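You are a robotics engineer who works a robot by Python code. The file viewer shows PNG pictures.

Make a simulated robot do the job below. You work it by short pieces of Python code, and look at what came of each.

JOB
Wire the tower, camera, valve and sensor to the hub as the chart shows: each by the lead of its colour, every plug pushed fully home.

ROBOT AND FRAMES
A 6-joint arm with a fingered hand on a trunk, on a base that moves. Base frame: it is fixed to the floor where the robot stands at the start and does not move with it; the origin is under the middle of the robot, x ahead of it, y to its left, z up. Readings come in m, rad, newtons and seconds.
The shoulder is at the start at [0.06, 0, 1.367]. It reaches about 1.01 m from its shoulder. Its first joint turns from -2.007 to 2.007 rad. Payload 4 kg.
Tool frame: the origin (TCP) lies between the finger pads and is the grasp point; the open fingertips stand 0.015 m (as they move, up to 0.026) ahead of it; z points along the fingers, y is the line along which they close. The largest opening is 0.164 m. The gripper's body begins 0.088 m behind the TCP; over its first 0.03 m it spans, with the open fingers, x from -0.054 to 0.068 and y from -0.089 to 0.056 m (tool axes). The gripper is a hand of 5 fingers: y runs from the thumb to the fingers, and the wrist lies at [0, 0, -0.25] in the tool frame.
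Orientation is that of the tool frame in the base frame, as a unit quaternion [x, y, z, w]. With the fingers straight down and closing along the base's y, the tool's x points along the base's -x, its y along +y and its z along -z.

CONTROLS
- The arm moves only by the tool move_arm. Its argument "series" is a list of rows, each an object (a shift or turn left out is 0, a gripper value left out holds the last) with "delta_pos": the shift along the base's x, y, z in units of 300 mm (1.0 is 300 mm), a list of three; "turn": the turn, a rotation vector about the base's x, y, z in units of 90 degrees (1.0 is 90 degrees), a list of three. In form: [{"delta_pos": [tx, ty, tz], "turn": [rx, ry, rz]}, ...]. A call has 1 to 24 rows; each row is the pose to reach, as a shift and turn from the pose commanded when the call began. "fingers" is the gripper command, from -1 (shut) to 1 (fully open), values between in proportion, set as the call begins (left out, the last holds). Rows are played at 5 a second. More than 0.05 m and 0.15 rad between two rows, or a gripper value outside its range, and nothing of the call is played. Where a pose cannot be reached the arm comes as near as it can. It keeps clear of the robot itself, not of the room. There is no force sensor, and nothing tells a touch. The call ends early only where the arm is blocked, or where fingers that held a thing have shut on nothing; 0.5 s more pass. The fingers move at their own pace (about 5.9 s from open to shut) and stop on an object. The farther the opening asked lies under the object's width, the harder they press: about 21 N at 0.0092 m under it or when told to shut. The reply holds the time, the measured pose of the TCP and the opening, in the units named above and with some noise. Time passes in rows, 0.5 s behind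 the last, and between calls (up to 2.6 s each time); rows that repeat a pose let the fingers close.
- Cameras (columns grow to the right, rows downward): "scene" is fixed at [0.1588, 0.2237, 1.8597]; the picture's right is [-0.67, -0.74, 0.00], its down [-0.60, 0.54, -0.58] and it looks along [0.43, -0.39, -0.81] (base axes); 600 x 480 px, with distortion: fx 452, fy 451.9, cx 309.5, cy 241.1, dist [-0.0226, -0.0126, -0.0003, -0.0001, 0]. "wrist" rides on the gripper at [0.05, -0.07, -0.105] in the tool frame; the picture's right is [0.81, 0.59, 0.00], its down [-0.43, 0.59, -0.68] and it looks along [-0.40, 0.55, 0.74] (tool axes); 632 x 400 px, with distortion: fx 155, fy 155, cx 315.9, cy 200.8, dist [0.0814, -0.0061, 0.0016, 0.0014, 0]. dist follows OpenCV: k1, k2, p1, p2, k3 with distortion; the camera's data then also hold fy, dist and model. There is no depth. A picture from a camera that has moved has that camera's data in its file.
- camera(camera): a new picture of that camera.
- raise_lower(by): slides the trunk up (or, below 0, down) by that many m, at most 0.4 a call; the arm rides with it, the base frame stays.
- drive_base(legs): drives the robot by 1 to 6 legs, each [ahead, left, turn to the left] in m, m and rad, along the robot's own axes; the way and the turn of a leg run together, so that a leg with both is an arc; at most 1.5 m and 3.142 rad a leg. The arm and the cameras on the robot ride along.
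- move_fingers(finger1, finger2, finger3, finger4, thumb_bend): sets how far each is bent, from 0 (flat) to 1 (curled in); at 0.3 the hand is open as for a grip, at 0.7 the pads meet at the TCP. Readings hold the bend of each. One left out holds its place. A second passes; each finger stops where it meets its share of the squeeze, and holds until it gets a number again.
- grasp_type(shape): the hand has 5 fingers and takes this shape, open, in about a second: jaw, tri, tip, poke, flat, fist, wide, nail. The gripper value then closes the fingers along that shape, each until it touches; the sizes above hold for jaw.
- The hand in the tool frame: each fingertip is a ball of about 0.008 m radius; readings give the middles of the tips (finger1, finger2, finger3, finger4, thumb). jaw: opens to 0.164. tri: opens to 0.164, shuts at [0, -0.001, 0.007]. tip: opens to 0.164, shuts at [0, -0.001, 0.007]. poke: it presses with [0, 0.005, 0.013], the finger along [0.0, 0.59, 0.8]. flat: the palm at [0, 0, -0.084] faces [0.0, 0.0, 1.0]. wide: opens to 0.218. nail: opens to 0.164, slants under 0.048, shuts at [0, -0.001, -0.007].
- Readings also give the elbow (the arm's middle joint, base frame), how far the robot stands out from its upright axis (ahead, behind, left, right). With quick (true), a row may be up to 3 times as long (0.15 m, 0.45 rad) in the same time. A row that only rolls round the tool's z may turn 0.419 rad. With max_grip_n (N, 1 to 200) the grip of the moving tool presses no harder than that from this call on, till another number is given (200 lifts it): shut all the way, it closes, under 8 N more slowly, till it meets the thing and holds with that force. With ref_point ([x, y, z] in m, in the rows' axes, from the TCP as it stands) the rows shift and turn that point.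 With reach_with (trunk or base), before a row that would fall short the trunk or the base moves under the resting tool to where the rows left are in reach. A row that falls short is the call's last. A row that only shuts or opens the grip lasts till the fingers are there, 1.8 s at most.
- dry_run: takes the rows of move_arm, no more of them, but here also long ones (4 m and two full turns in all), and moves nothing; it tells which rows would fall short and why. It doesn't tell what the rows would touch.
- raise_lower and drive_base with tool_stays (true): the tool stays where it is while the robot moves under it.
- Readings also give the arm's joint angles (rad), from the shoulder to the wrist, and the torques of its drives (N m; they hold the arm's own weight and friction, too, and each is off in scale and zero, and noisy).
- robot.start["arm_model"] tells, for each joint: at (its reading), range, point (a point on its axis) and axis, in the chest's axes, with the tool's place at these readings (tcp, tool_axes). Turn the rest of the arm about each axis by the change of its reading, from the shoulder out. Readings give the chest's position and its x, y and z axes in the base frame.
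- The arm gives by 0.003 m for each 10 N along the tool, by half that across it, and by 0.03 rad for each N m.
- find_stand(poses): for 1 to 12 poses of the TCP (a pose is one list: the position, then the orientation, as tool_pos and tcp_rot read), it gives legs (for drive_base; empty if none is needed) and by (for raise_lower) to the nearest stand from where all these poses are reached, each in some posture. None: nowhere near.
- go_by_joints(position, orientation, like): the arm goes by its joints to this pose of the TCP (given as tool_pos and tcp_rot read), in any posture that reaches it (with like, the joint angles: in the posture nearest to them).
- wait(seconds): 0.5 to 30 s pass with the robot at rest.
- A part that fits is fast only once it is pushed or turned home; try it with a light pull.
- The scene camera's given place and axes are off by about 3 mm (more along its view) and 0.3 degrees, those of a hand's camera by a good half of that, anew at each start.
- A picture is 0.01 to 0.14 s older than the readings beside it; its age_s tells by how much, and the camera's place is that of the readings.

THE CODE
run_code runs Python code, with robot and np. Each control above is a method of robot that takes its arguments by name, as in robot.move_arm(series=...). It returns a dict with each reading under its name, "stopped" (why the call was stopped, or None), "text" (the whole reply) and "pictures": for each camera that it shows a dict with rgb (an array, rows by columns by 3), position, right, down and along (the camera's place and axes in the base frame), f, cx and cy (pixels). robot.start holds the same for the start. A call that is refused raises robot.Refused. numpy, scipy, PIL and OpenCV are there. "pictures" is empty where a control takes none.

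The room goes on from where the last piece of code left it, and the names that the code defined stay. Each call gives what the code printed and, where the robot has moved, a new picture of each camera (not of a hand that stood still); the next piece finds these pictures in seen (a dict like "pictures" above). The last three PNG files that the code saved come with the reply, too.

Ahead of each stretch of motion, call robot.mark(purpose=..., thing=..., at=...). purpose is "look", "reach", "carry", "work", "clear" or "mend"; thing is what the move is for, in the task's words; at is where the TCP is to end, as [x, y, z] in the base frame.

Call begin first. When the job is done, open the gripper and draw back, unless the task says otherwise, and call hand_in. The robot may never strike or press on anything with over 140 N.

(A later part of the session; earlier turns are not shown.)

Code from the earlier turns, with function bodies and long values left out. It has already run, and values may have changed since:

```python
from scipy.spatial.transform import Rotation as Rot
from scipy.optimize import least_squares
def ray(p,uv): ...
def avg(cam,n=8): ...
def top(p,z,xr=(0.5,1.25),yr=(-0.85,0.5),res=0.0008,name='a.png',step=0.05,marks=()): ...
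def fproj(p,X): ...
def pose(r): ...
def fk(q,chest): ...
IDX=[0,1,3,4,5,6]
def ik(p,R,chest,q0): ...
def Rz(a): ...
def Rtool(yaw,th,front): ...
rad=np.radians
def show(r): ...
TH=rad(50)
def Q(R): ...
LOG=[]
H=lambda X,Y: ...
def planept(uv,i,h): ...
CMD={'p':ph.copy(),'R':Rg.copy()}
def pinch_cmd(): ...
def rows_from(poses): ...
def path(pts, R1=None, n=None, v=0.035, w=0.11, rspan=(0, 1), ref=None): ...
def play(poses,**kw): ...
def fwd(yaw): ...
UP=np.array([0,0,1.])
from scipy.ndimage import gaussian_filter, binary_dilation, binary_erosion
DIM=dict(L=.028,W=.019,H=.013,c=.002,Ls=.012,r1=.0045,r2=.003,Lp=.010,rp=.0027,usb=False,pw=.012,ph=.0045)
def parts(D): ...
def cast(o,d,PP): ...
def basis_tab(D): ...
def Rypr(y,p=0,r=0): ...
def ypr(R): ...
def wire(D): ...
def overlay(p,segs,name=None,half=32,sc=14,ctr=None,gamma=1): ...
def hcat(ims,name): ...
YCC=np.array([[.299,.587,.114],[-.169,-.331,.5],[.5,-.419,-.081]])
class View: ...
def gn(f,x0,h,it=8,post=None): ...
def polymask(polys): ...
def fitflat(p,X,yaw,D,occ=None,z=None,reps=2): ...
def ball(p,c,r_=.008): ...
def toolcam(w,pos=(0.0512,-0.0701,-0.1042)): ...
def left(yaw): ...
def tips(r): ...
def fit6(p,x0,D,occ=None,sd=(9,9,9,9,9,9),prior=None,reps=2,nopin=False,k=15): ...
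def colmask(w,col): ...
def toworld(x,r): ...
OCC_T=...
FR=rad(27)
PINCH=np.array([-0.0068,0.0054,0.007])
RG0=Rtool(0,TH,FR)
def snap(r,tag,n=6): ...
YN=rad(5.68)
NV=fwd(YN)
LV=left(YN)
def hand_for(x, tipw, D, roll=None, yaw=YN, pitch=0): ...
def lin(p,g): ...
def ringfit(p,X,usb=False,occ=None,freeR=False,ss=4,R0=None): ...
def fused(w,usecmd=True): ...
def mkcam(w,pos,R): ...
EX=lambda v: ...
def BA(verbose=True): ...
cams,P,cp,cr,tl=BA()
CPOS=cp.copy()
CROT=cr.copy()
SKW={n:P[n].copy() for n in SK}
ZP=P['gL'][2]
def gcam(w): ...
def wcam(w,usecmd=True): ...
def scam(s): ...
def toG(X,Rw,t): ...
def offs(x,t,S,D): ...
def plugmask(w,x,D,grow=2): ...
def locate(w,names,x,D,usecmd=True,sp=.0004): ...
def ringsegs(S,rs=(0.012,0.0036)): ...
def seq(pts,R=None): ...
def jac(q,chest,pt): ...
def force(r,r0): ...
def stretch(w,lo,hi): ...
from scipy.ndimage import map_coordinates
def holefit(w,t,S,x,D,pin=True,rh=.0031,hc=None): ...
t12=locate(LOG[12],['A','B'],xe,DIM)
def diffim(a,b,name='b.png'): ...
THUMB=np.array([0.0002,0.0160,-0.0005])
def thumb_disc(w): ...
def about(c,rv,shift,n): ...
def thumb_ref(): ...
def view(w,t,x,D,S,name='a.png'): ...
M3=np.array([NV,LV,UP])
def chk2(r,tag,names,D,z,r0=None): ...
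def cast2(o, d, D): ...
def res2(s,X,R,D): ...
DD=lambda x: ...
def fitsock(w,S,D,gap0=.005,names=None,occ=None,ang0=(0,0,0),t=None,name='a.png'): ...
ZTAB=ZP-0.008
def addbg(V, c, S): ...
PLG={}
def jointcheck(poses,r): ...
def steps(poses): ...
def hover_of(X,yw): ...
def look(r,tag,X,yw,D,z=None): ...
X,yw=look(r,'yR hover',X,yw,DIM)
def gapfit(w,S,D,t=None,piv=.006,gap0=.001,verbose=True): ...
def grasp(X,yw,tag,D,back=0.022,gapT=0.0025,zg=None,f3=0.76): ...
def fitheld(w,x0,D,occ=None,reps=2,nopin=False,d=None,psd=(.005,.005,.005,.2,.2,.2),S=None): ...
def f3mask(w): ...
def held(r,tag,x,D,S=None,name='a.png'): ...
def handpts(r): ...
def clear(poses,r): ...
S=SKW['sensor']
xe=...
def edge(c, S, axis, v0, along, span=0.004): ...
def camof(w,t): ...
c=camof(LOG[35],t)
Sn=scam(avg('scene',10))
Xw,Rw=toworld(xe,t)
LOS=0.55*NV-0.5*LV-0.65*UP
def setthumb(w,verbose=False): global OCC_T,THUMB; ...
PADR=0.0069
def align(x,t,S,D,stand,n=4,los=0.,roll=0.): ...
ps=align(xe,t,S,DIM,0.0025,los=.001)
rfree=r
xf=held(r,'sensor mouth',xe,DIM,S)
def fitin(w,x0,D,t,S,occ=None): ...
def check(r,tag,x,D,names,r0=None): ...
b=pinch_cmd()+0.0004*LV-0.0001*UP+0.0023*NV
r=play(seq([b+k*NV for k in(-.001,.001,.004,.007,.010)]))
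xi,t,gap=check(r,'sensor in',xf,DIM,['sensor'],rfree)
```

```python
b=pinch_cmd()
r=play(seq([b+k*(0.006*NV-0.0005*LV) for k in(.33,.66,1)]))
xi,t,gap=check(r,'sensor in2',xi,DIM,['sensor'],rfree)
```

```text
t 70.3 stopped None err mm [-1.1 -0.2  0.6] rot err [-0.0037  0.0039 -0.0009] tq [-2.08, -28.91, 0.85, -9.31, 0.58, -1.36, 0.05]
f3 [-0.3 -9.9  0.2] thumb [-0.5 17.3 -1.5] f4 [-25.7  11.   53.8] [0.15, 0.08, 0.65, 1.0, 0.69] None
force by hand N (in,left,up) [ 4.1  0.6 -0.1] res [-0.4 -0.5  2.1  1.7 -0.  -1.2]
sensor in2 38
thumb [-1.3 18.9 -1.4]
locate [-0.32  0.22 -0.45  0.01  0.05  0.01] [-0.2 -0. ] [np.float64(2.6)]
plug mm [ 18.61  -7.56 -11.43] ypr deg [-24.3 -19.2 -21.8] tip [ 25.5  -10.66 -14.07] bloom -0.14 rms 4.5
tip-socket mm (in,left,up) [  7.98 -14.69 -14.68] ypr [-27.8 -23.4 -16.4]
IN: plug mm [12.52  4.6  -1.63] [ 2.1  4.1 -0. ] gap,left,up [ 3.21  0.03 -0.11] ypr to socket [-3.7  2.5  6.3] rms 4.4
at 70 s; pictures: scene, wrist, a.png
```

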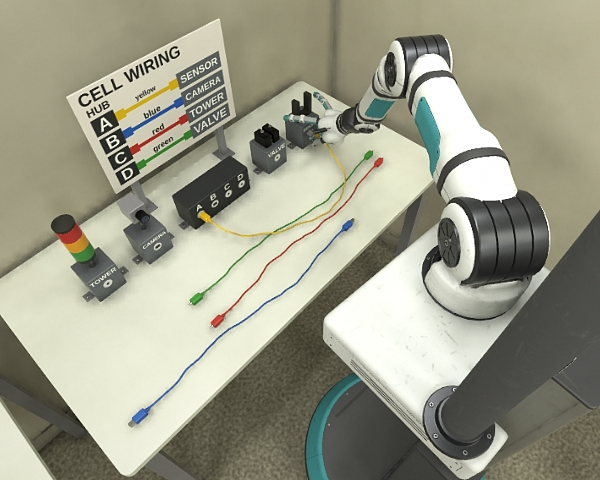

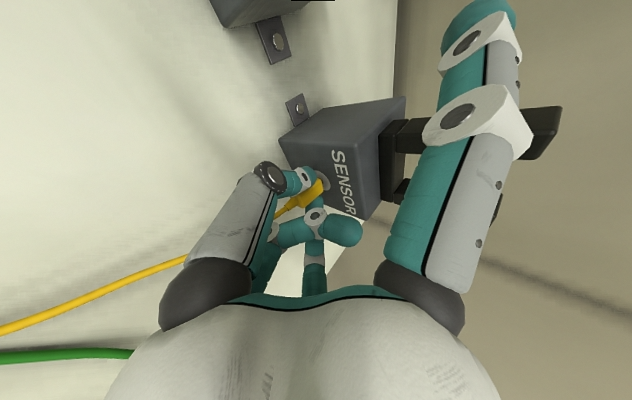

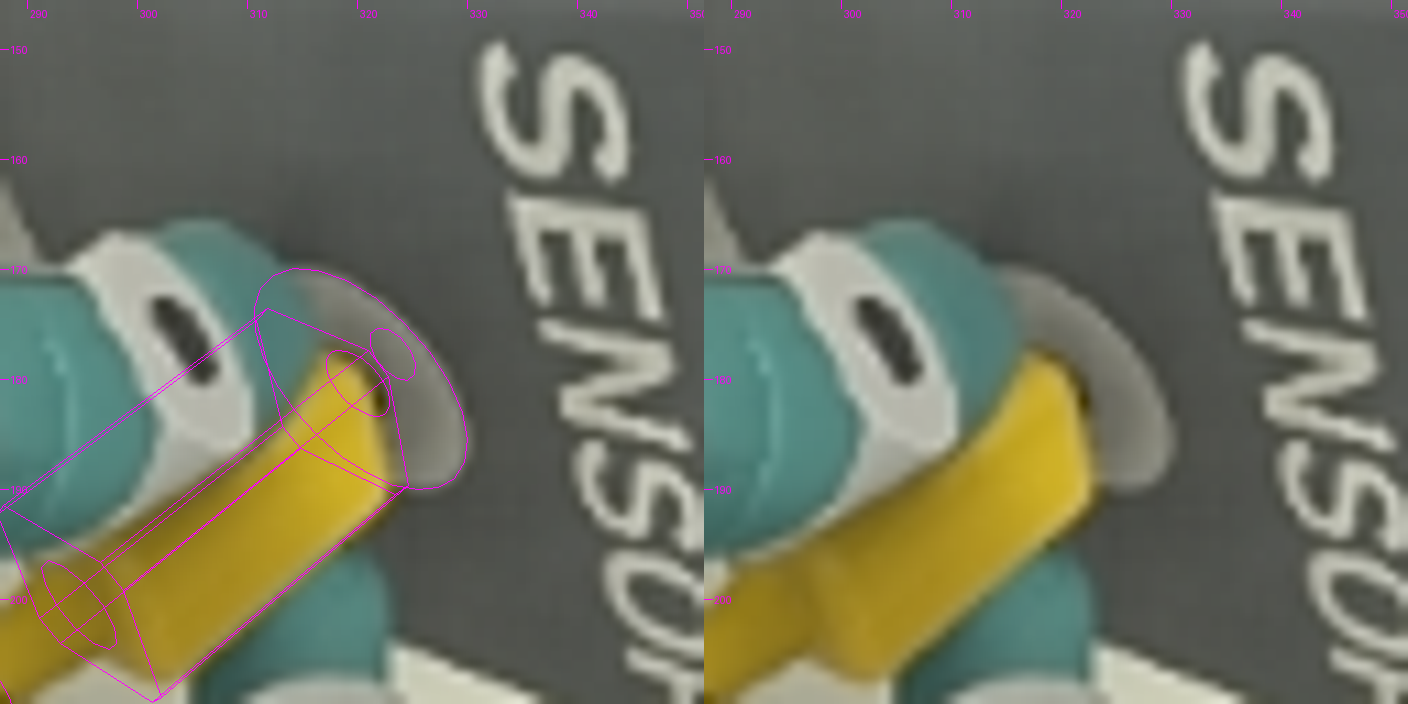

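```python
THO=np.array([-0.0008,0.0174,-0.0008])
def behind(name,D,t,gap,R=None,names=None,f3=0.68,lat=0.0102):
    S=SKW[name];r=robot.move_fingers(finger3=0.61,thumb_bend=0.69); tips(r)
    ref=PINCH+RG0.T@THO;th0=M3@(CMD['p']+CMD['R']@ref-S);print('from',th0*1000)
    e=-(gap+D['L']+0.0095);wl=max(th0[1],D['W']/2+.010)
    r=play(path([S+(e+0.009)*NV+wl*LV,S+e*NV+lat*LV+0.0003*UP],R,n=5,ref=ref,rspan=(0,.7))); r0=r
    r=robot.move_fingers(finger3=f3); tips(r); print(r['time'])
    w=snap(r,name+' behind'); setthumb(w); t=locate(w,names or [name],toG(S-gap*NV,Rypr(YN),fused(w)),D);w['t']=t
    z=gapfit(w,S,D,gap0=gap);rel=M3@(t[0]+t[1]@thumb_ref()-S);print('thumb rel',(rel*1000).round(1),'f3 rel',(M3@(t[0]+t[1]@r['fingertips'][2]-S)*1000).round(1));view(w,t,toG(S-z[0]*NV,Rypr(YN+z[1],0,z[2]),t),D,S)
    return r,rel
rfree,rel=behind('sensor',DIM,t,.0038)
```

```text
f3 [ -0.8 -18.4  -0.2] thumb [-1.8 19.4 -1.5] f4 [-25.7  11.   53.8] [0.15, 0.08, 0.61, 1.0, 0.68] None
from [-13.5143  14.316    2.2065]
t 73.1 stopped None err mm [ 1.5 -0.5  0.6] rot err [-0.0034  0.0021 -0.0008] tq [-0.08, -27.92, 0.02, -7.09, 0.36, -0.76, 0.06]
f3 [ 1.2 -5.8  0.9] thumb [-0.9 17.  -1.2] f4 [-25.7  11.   53.8] [0.15, 0.08, 0.67, 1.0, 0.69] None
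74.1
sensor behind 39
thumb [-0.5 17.3 -1. ]
locate [-0.08  0.1  -0.16 -0.    0.07  0.04] [-0.1 -0.1] [np.float64(8.9)]
sensor behind GAP 4.78 yaw,roll [-0.1  7.5] bloom 0.07 rms 3.5
thumb rel [-43.3  10.1   0.1] f3 rel [-43.8 -13.1  -0.5]
at 74 s; pictures: scene, wrist, a.png
```

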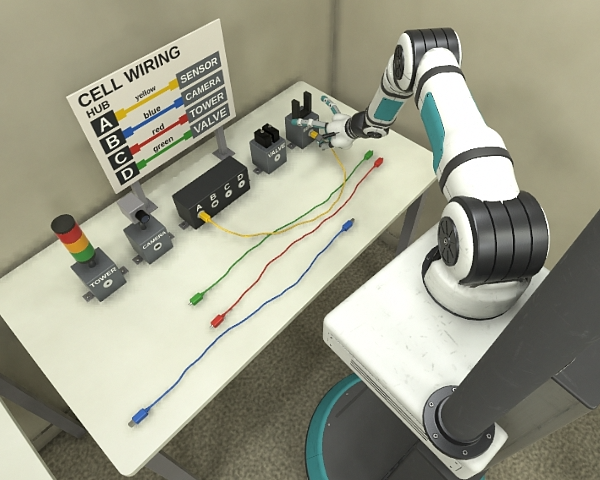

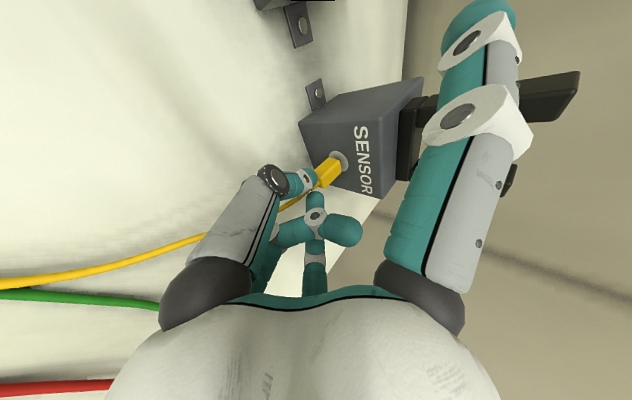

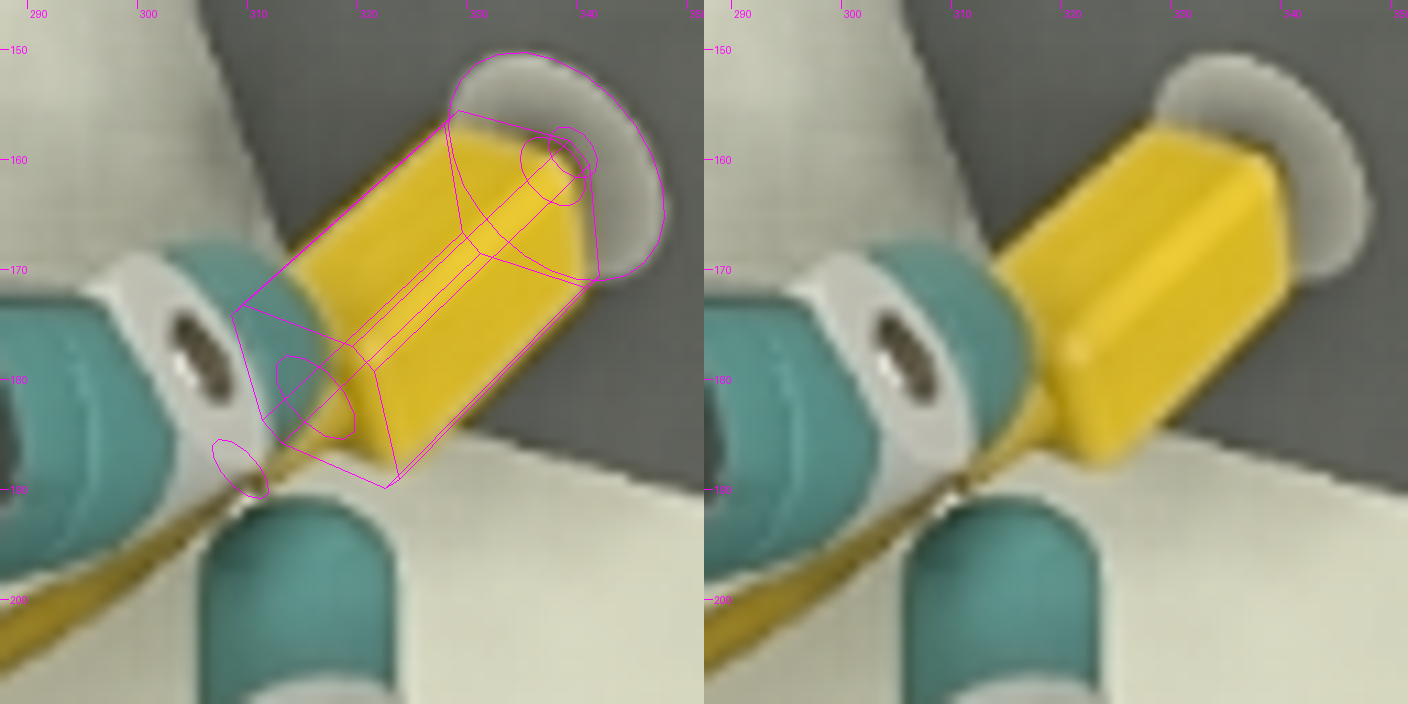

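```python
def gapchk(r,tag,names,D,r0=None,gap0=.0005,name='a.png'):
    tips(r);S=SKW[names[0]]
    if r0 is not None: force(r,r0)
    w=snap(r,tag); setthumb(w); t=locate(w,names,toG(S-gap0*NV,Rypr(YN),fused(w,False)),D,False,.0006);w['t']=t
    z=gapfit(w,S,D,gap0=gap0);print('thumb rel',(M3@(t[0]+t[1]@thumb_ref()-S)*1000).round(1),'f3 rel',(M3@(t[0]+t[1]@r['fingertips'][2]-S)*1000).round(1));view(w,t,toG(S-z[0]*NV,Rypr(YN+z[1],0,z[2]),t),D,S,name)
    return z,t
def shove(rel,D,over=0.0025):
    b=pinch_cmd();L_=-rel[0]-D['L']+over
    return play(seq([b+k*L_*NV+(0.0003-rel[2])*UP+k*0.0006*UP for k in(.2,.42,.64,.84,1)]))
r=shove(rel,DIM)
z,t=gapchk(r,'sensor home',['sensor'],DIM,rfree)
```

```text
t 75.6 stopped None err mm [-5.7 -0.7 -0.4] rot err [-0.0028  0.0081 -0.005 ] tq [-5.68, -31.97, 0.47, -12.52, 1.1, -2.0, 0.02]
f3 [ 1.4 -4.3  0.4] thumb [-0.9 17.  -1.2] f4 [-25.7  11.   53.8] [0.15, 0.08, 0.67, 1.0, 0.69] None
force by hand N (in,left,up) [14.4 -1.1 -2.5] res [ 1.1  1.8  0.3  1.1 -0.7  1.1]
sensor home 40
thumb [-0.7 17.1 -0.8]
locate [-0.34 -0.41 -0.07 -0.01  0.02 -0.06] [-0.1  0.2] [np.float64(5.3)]
sensor home GAP 1.26 yaw,roll [0.1 8.7] bloom 0.11 rms 4.0
thumb rel [-35.   10.2   0.7] f3 rel [-35.  -11.4  -0.6]
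at 76 s; pictures: scene, wrist, a.png
```

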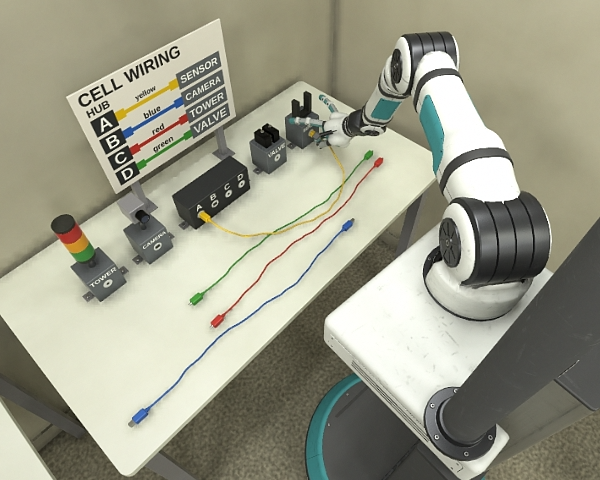

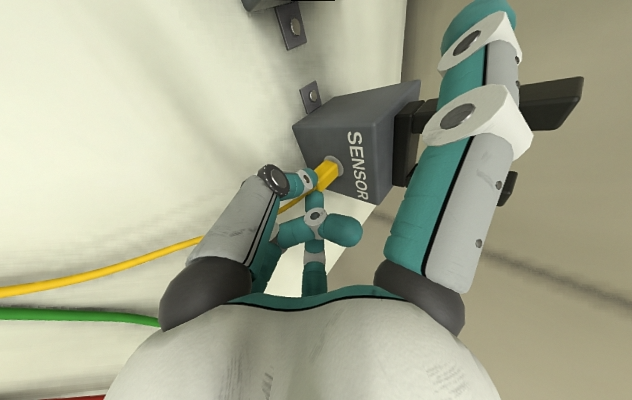

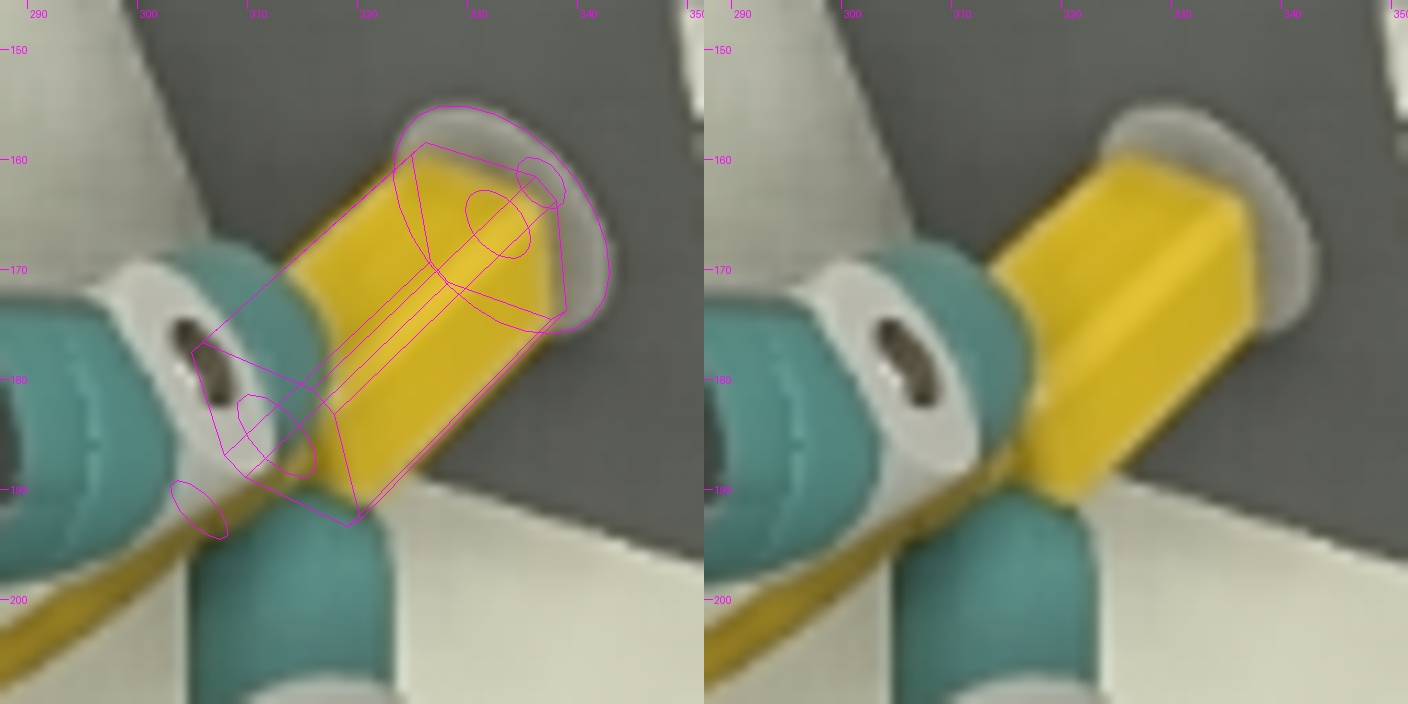

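```python
b=pinch_cmd()
r=play(seq([b+k*(0.0045*NV+0.0004*UP) for k in(.5,1)]))
z,t=gapchk(r,'sensor home2',['sensor'],DIM,rfree)
```

```text
t 76.3 stopped None err mm [-8.3 -0.1  0.1] rot err [-0.0021  0.0112 -0.0029] tq [-6.61, -34.51, 0.09, -15.22, 1.5, -2.13, 0.05]
f3 [-1.4 -5.   0.1] thumb [-1.5 17.6 -0.6] f4 [-25.7  11.   53.8] [0.15, 0.08, 0.68, 1.0, 0.68] None
force by hand N (in,left,up) [20.1 -3.3 -3.2] res [ 1.5  2.6  0.9  1.9 -1.   0.1]
sensor home2 41
thumb [-1.1 18.1 -1.1]
locate [ 0.17  0.25 -0.01  0.01 -0.    0.03] [ 0.  -0.1] [np.float64(4.9)]
sensor home2 GAP -0.17 yaw,roll [0.7 7.7] bloom 0.11 rms 4.1
thumb rel [-32.6  11.8   1.2] f3 rel [-35.2 -11.2  -0.1]
at 76 s; pictures: scene, wrist, a.png
```

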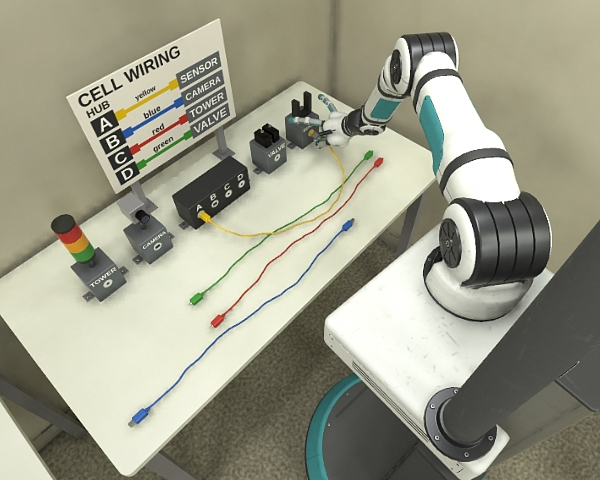

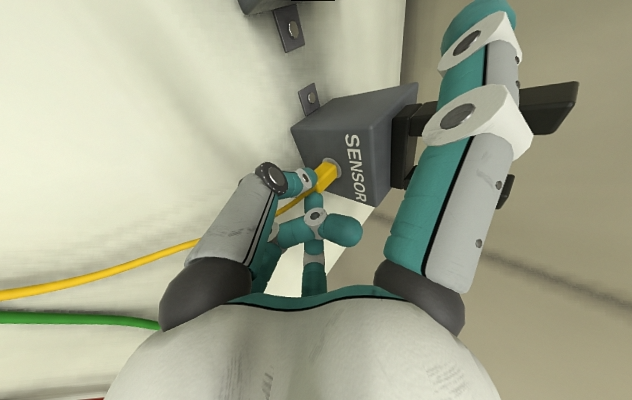

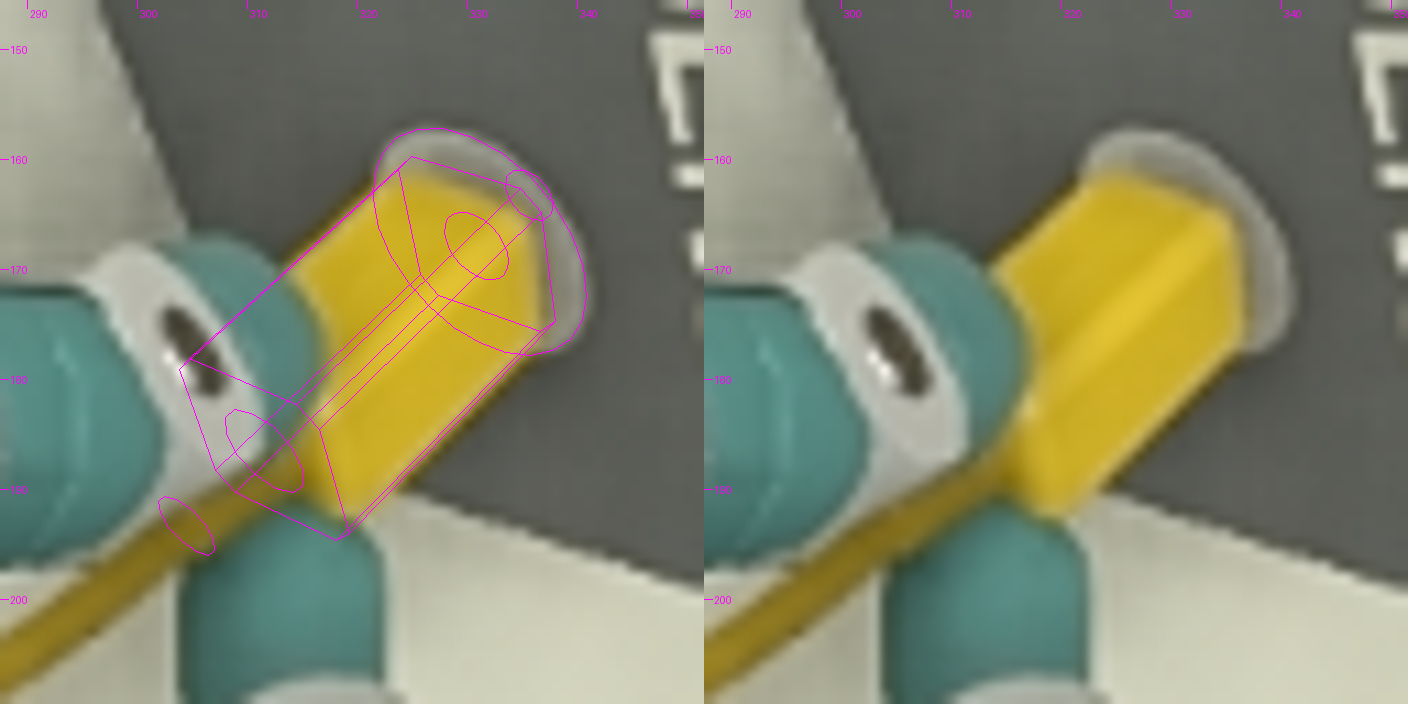

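```python
b=pinch_cmd()
robot.mark(purpose='clear',thing='yellow plug in the sensor',at=(CMD['p']-0.02*NV).tolist())
r=play(seq([b+k*(-0.020*NV-0.001*UP) for k in(.3,.65,1)]))
z,t=gapchk(r,'sensor free',['sensor'],DIM,rfree)
```

```text
t 77.4 stopped None err mm [ 1.2 -0.4 -0.5] rot err [-0.0035  0.0016 -0.0052] tq [-0.44, -27.25, 0.14, -7.04, 0.41, -0.67, 0.04]
f3 [-0.6 -3.1  1.8] thumb [-0.3 17.8  0.1] f4 [-25.7  11.   53.8] [0.15, 0.08, 0.69, 1.0, 0.69] None
force by hand N (in,left,up) [-0.4  0.4 -0. ] res [ 0.2  0.2 -0.8 -0.4 -0.   1.9]
sensor free 42
thumb [-0.8 17.4 -0.8]
locate [ 0.25  0.52 -0.09  0.01  0.01  0.09] [-0.  -0.2] [np.float64(4.3)]
sensor free GAP -0.27 yaw,roll [-0.2 10.4] bloom 0.11 rms 3.4
thumb rel [-42.3  10.3  -0.2] f3 rel [-44.  -10.2   0.1]
at 77 s; pictures: scene, wrist, a.png
```

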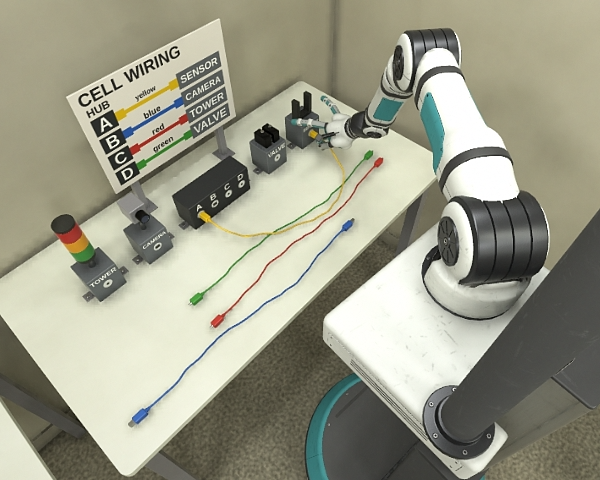

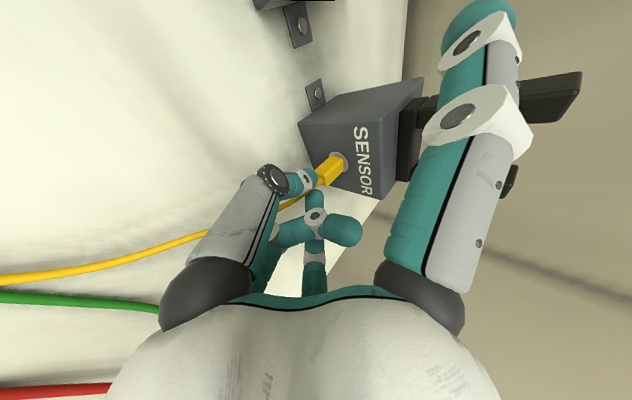

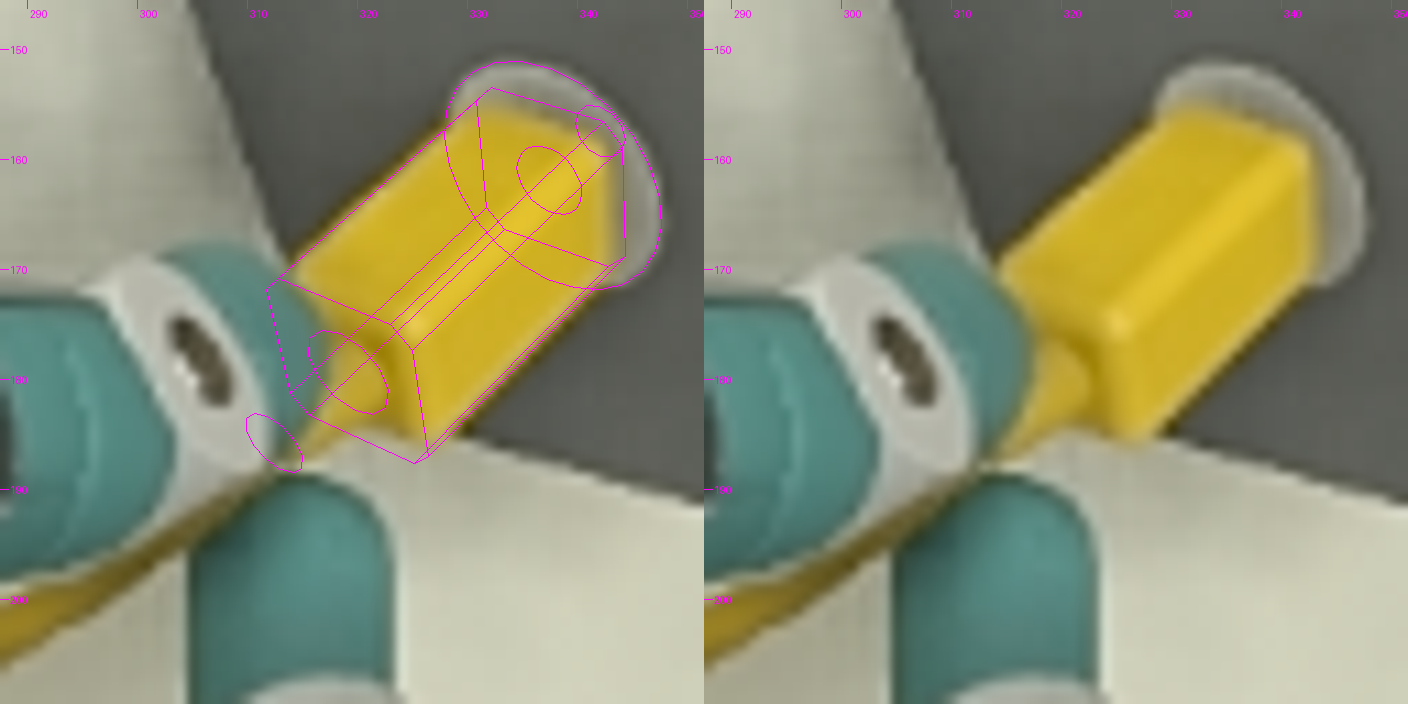

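```python
Sn=scam(avg('scene',8));top(Sn,ZTAB+.003,xr=(.52,1.05),yr=(-.78,.42),res=.0008,name='a.png')
X,yw,e=fitflat(Sn,PLG['gR'][0],PLG['gR'][1],DIM,None,ZP);print(X,np.degrees(yw),e,X-PLG['gR'][0])
X=X+[.002,-.0004,0]
def hover_of(X,yw): return X-0.040*fwd(yw)+0.012*left(yw)+0.020*UP
h=hover_of(X,yw);b=pinch_cmd()
ps=path([b-0.025*NV+0.035*UP,np.array([0.86,-0.555,0.94]),h],Rtool(yw,TH,FR),n=18,rspan=(.15,.92));steps(ps);jointcheck(ps,r);clear(ps,r)
```

```text
[ 0.8159 -0.6271  0.8688] -80.53246247390686 2.495958005903772 [-0.     0.001  0.   ]
18 rows; max step 0.012 0.12743459465090765
q min [ 0.33  1.14  1.27 -1.29 -0.74  0.45  0.  ] max [ 0.63  1.37  1.65  1.53 -0.45  1.97  0.  ] step [0.03 0.05 0.08 0.29 0.05 0.18 0.  ]
clearance [(('f1', 'fork'), 18), (('f2', 'fork'), 27), (('f1d', 'fork'), 34), (('f2d', 'fork'), 34)]
at 77 s; pictures: a.png
```

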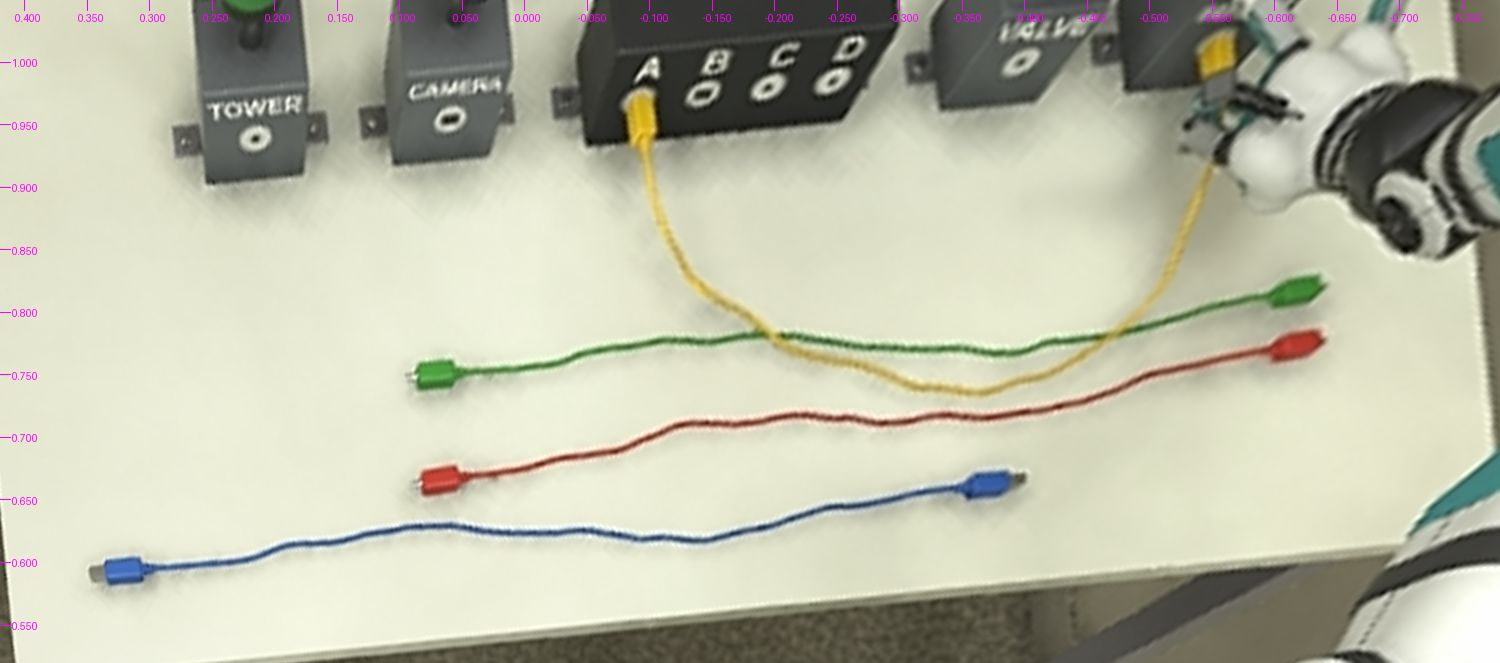

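```python
yw=rad(-83);h=hover_of(X,yw)
r=robot.move_fingers(finger3=0.585)
robot.mark(purpose='reach',thing='right plug of the green lead',at=(X-0.022*fwd(yw)-Rtool(yw,TH,FR)@PINCH).tolist())
ps=path([b-0.025*NV+0.033*UP,np.array([0.85,-0.562,0.932]),h],Rtool(yw,TH,FR),n=18,rspan=(.15,.92))
r=play(ps);tips(r)
X,yw=look(r,'gR hover',X,yw,DIM)
```

```text
t 82.8 stopped None err mm [-1.1  2.  -0.5] rot err [ 0.0016  0.0016 -0.0019] tq [0.08, -27.04, 0.09, -6.65, -0.36, -0.67, 0.14]
f3 [ -1.5 -24.3  -0.6] thumb [-1.6 17.8 -0.5] f4 [-25.7  11.   53.8] [0.15, 0.08, 0.58, 1.0, 0.69] None
gR hover 43
thumb [-1.2 17.5 -0.6]
[ 0.8166 -0.6274  0.8688] -81.3138014247836 4.134529017144577 moved [-1.3  0.2  0. ]
at 83 s; pictures: scene, wrist, a.png
```

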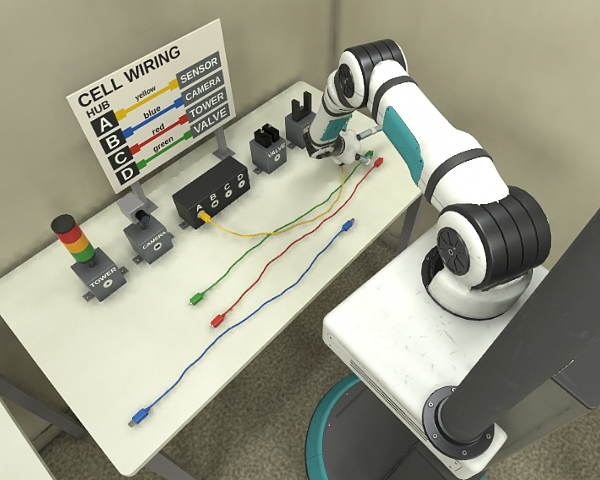

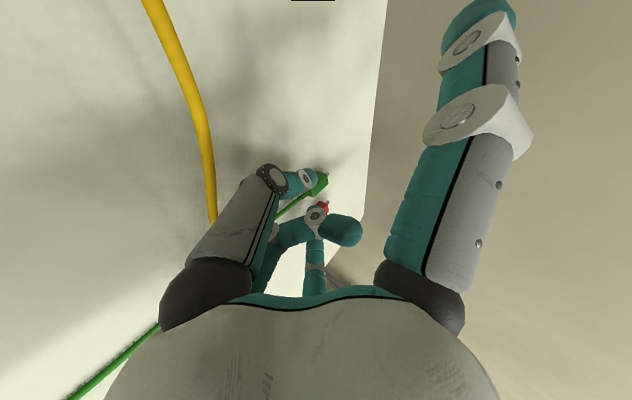

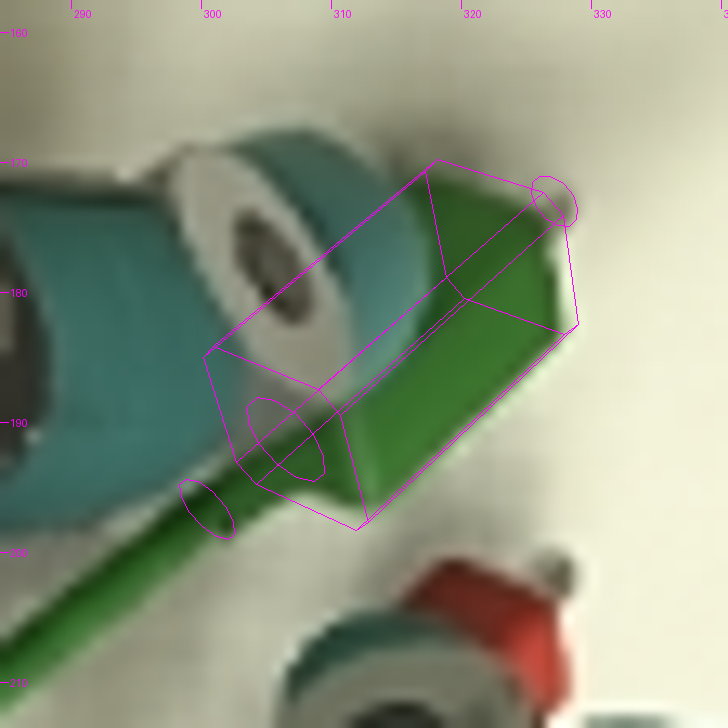

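```python
r=robot.move_fingers(finger3=0.607); tips(r)
r,xa=grasp(X,yw,'gR',DIM,gapT=0.0022)
xb=held(r,'gR gripped',xa+[.001,.004,0,.1,0,0],DIM)
```

```text
f3 [ -0.5 -20.7  -1.1] thumb [-1.6 17.8 -0.5] f4 [-25.7  11.   53.8] [0.15, 0.08, 0.6, 1.0, 0.69] None
t 86.0 stopped None err mm [0.6 0.3 4.5] rot err [-0.0067  0.0052  0.002 ] tq [0.52, -22.27, 0.07, -4.18, 0.28, 0.32, 0.33]
f3 [  1.5 -19.9   3.3] thumb [-1.6 17.8 -0.5] f4 [-25.7  11.   53.8] [0.15, 0.08, 0.61, 1.0, 0.69] None
gR down 44
thumb [-1.1 17.5 -0.7]
before [20.9  0.2 -3.8] [-0.4 -0.3  0.4] 4.212493336689978
f3 [  1.6 -11.3   2.5] thumb [-0.9 17.2 -0.7] f4 [-25.7  11.   53.8] [0.15, 0.08, 0.65, 1.0, 0.7] None
87.1
gR gripped 45
thumb [-0.5 17.1 -0.9]
plug mm [22.29  2.98 -3.99] ypr deg [ 1.6 -0.  -0.5] tip [30.29  3.21 -3.99] bloom -0.02 rms 3.2
at 87 s; pictures: scene, wrist, a.png
```

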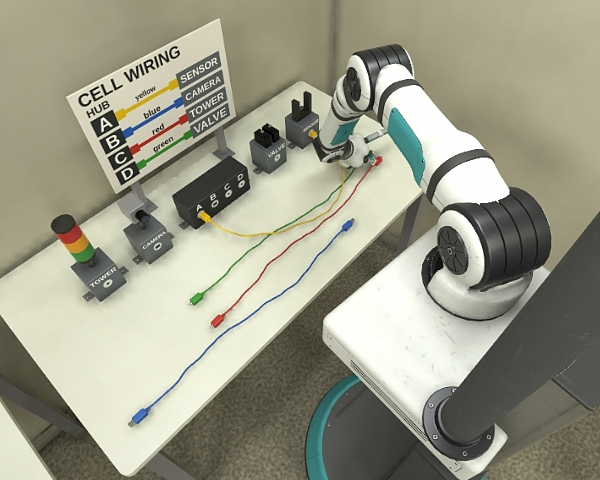

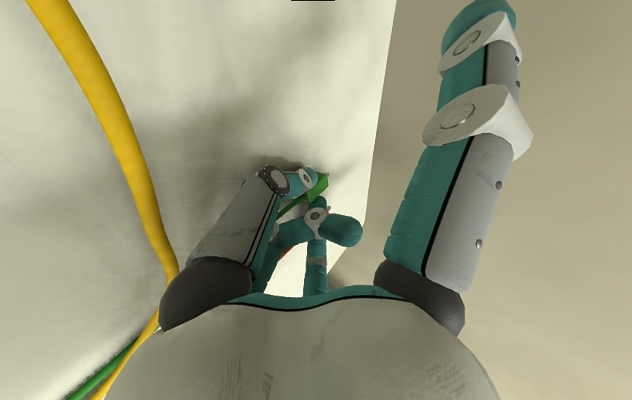

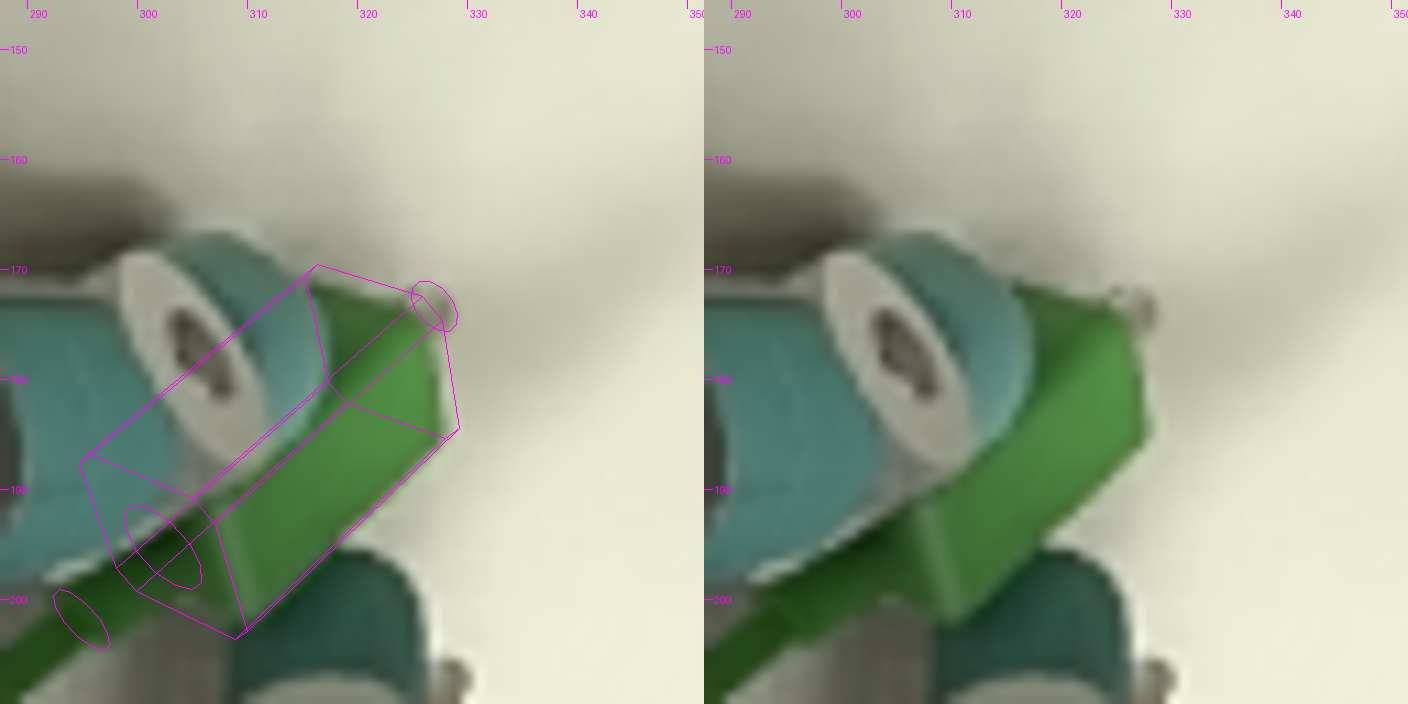

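```python
print(r['joint torques'],r['tool_pos'],CMD['p'])
robot.mark(purpose='carry',thing='green plug to the valve socket',at=(SKW['valve']-0.03*NV+0.01*UP).tolist())
r=play(path([pinch_cmd()+0.05*UP-0.005*NV],n=5)); tips(r)
xc=held(r,'gR lifted',xb,DIM)
```

```text
[0.16, -23.26, 0.02, -4.83, -0.01, 0.21, 0.21] [0.8201, -0.6012, 0.88] [ 0.8212 -0.6013  0.8777]
t 88.6 stopped None err mm [-1.4 -1.1 -1. ] rot err [-0.0001 -0.0011  0.0014] tq [-0.2, -26.06, -0.07, -6.73, -0.21, -0.88, 0.03]
f3 [-5.9 -5.5 -5.3] thumb [ 0.5 15.6 -0.4] f4 [-25.7  11.   53.8] [0.15, 0.08, 0.67, 1.0, 0.69] None
gR lifted 46
thumb [-0.9 16.9 -0.4]
plug mm [21.76  4.44 -5.26] ypr deg [  6.3 -11.8   5.5] tip [29.55  5.29 -6.89] bloom -0.29 rms 3.5
at 89 s; pictures: scene, wrist, a.png
```

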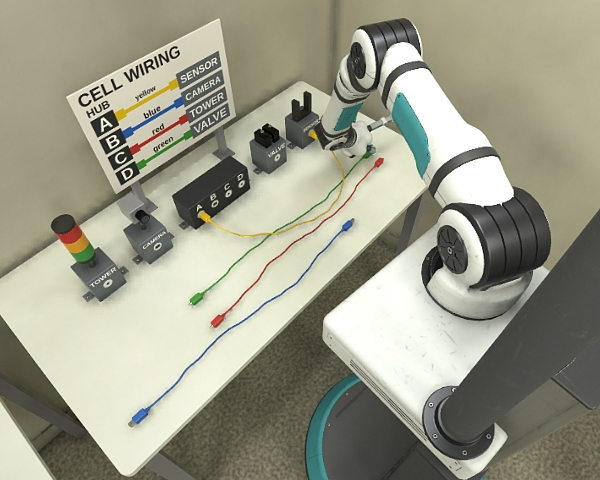

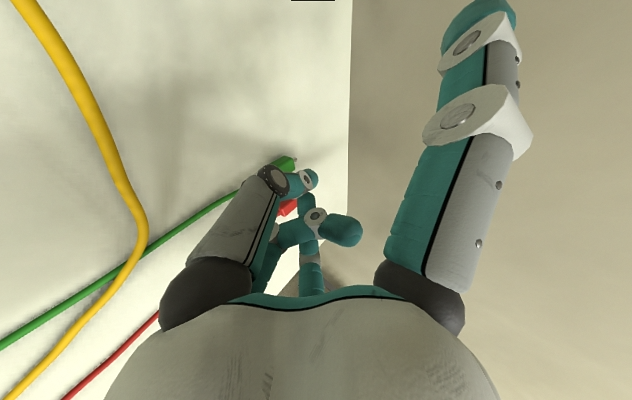

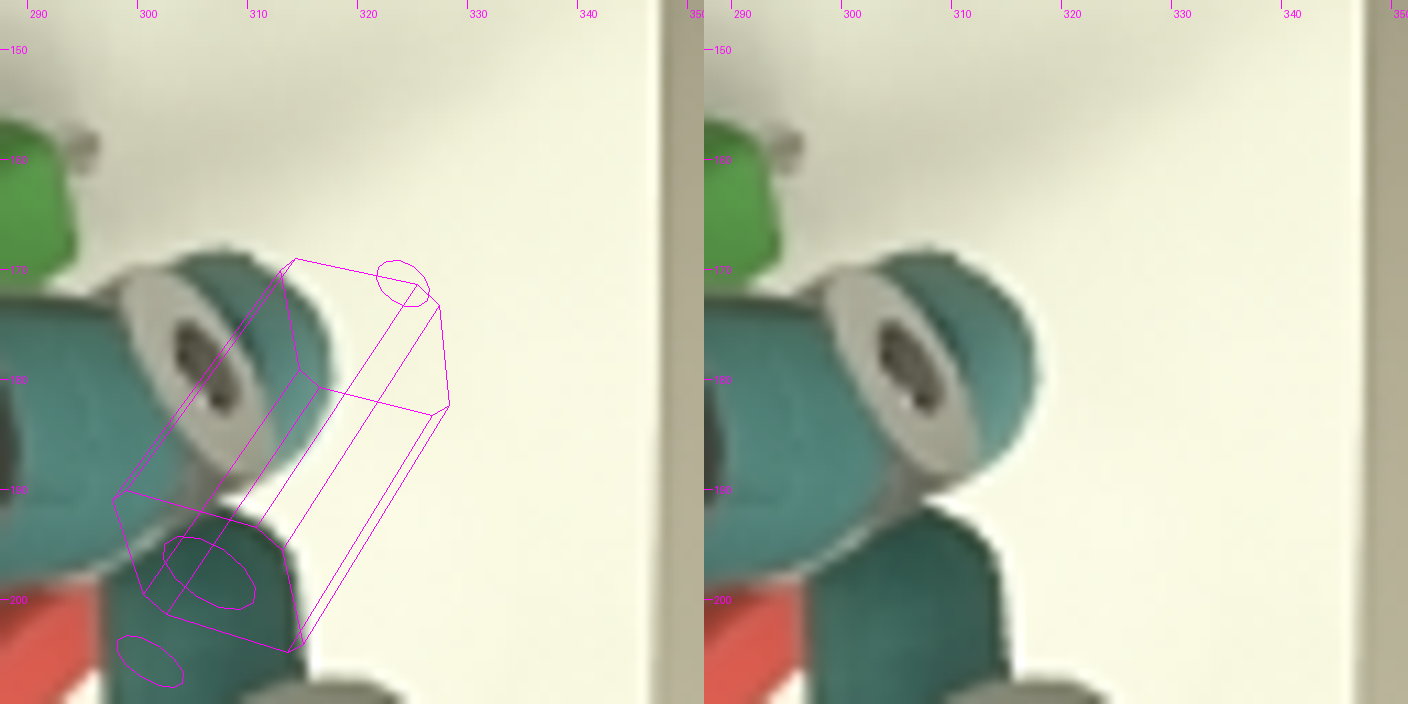

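```python
def contact(rc,base):
    p,R=pose(rc);dt=(np.array(rc['joint torques'])-base)[IDX];w_=1/np.array([.5,.6,.35,.06,.06,.04]);M=R@RG0.T
    f=lambda v:((jac(np.array(rc['joint angles']),np.array(rc['chest position']),p+R@PINCH+M@[v[0],v[1],0])@[0,0,-v[2]])-dt)*w_
    s=least_squares(f,[-.03,-.02,5]);print('contact fwd,left,N',s.x,s.fun.round(1))
base=(np.array(LOG[43]['r']['joint torques'])+LOG[46]['r']['joint torques'])/2
contact(LOG[44]['r'],base);contact(LOG[45]['r'],base)
w=LOG[46];c=wcam(w);X,yw,e=fitflat(c,X+[.002,0,0],yw,DIM,OCC_T,ZP,reps=4);print(X,np.degrees(yw),e)
OCC_F3=polymask([[(295,200),(307,190),(315,194),(318,210),(295,215)]])
Xr,ywr,e=fitflat(c,PLG['rR'][0],PLG['rR'][1],DIM,OCC_T|OCC_F3,ZP,reps=3);print(Xr,np.degrees(ywr),e)
print('red rel',(Xr-X)@fwd(yw),(Xr-X)@left(yw))
Sn=scam(avg('scene',8))
hcat([overlay(c,np.r_[X+wire(DIM)@Rypr(yw).T,Xr+wire(DIM)@Rypr(ywr).T],half=45,sc=10,gamma=.7),overlay(Sn,np.r_[X+wire(DIM)@Rypr(yw).T,Xr+wire(DIM)@Rypr(ywr).T],half=18,sc=25)],'a.png')
```

```text
contact fwd,left,N [-0.0396 -0.0306  7.785 ] [-1.2  0.9 -1.3 -0.3  0.2 -0.1]
contact fwd,left,N [-0.0071 -0.0172  5.551 ] [-0.4  0.5 -0.7  2.8 -1.3 -0.2]
[ 0.8208 -0.6275  0.8688] -83.46310947573028 2.376712241104705
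[ 0.7711 -0.6268  0.8688] -82.25923174565743 2.2508802800259398
red rel -0.006385529809290501 -0.049291779204126786
at 89 s; pictures: a.png
```

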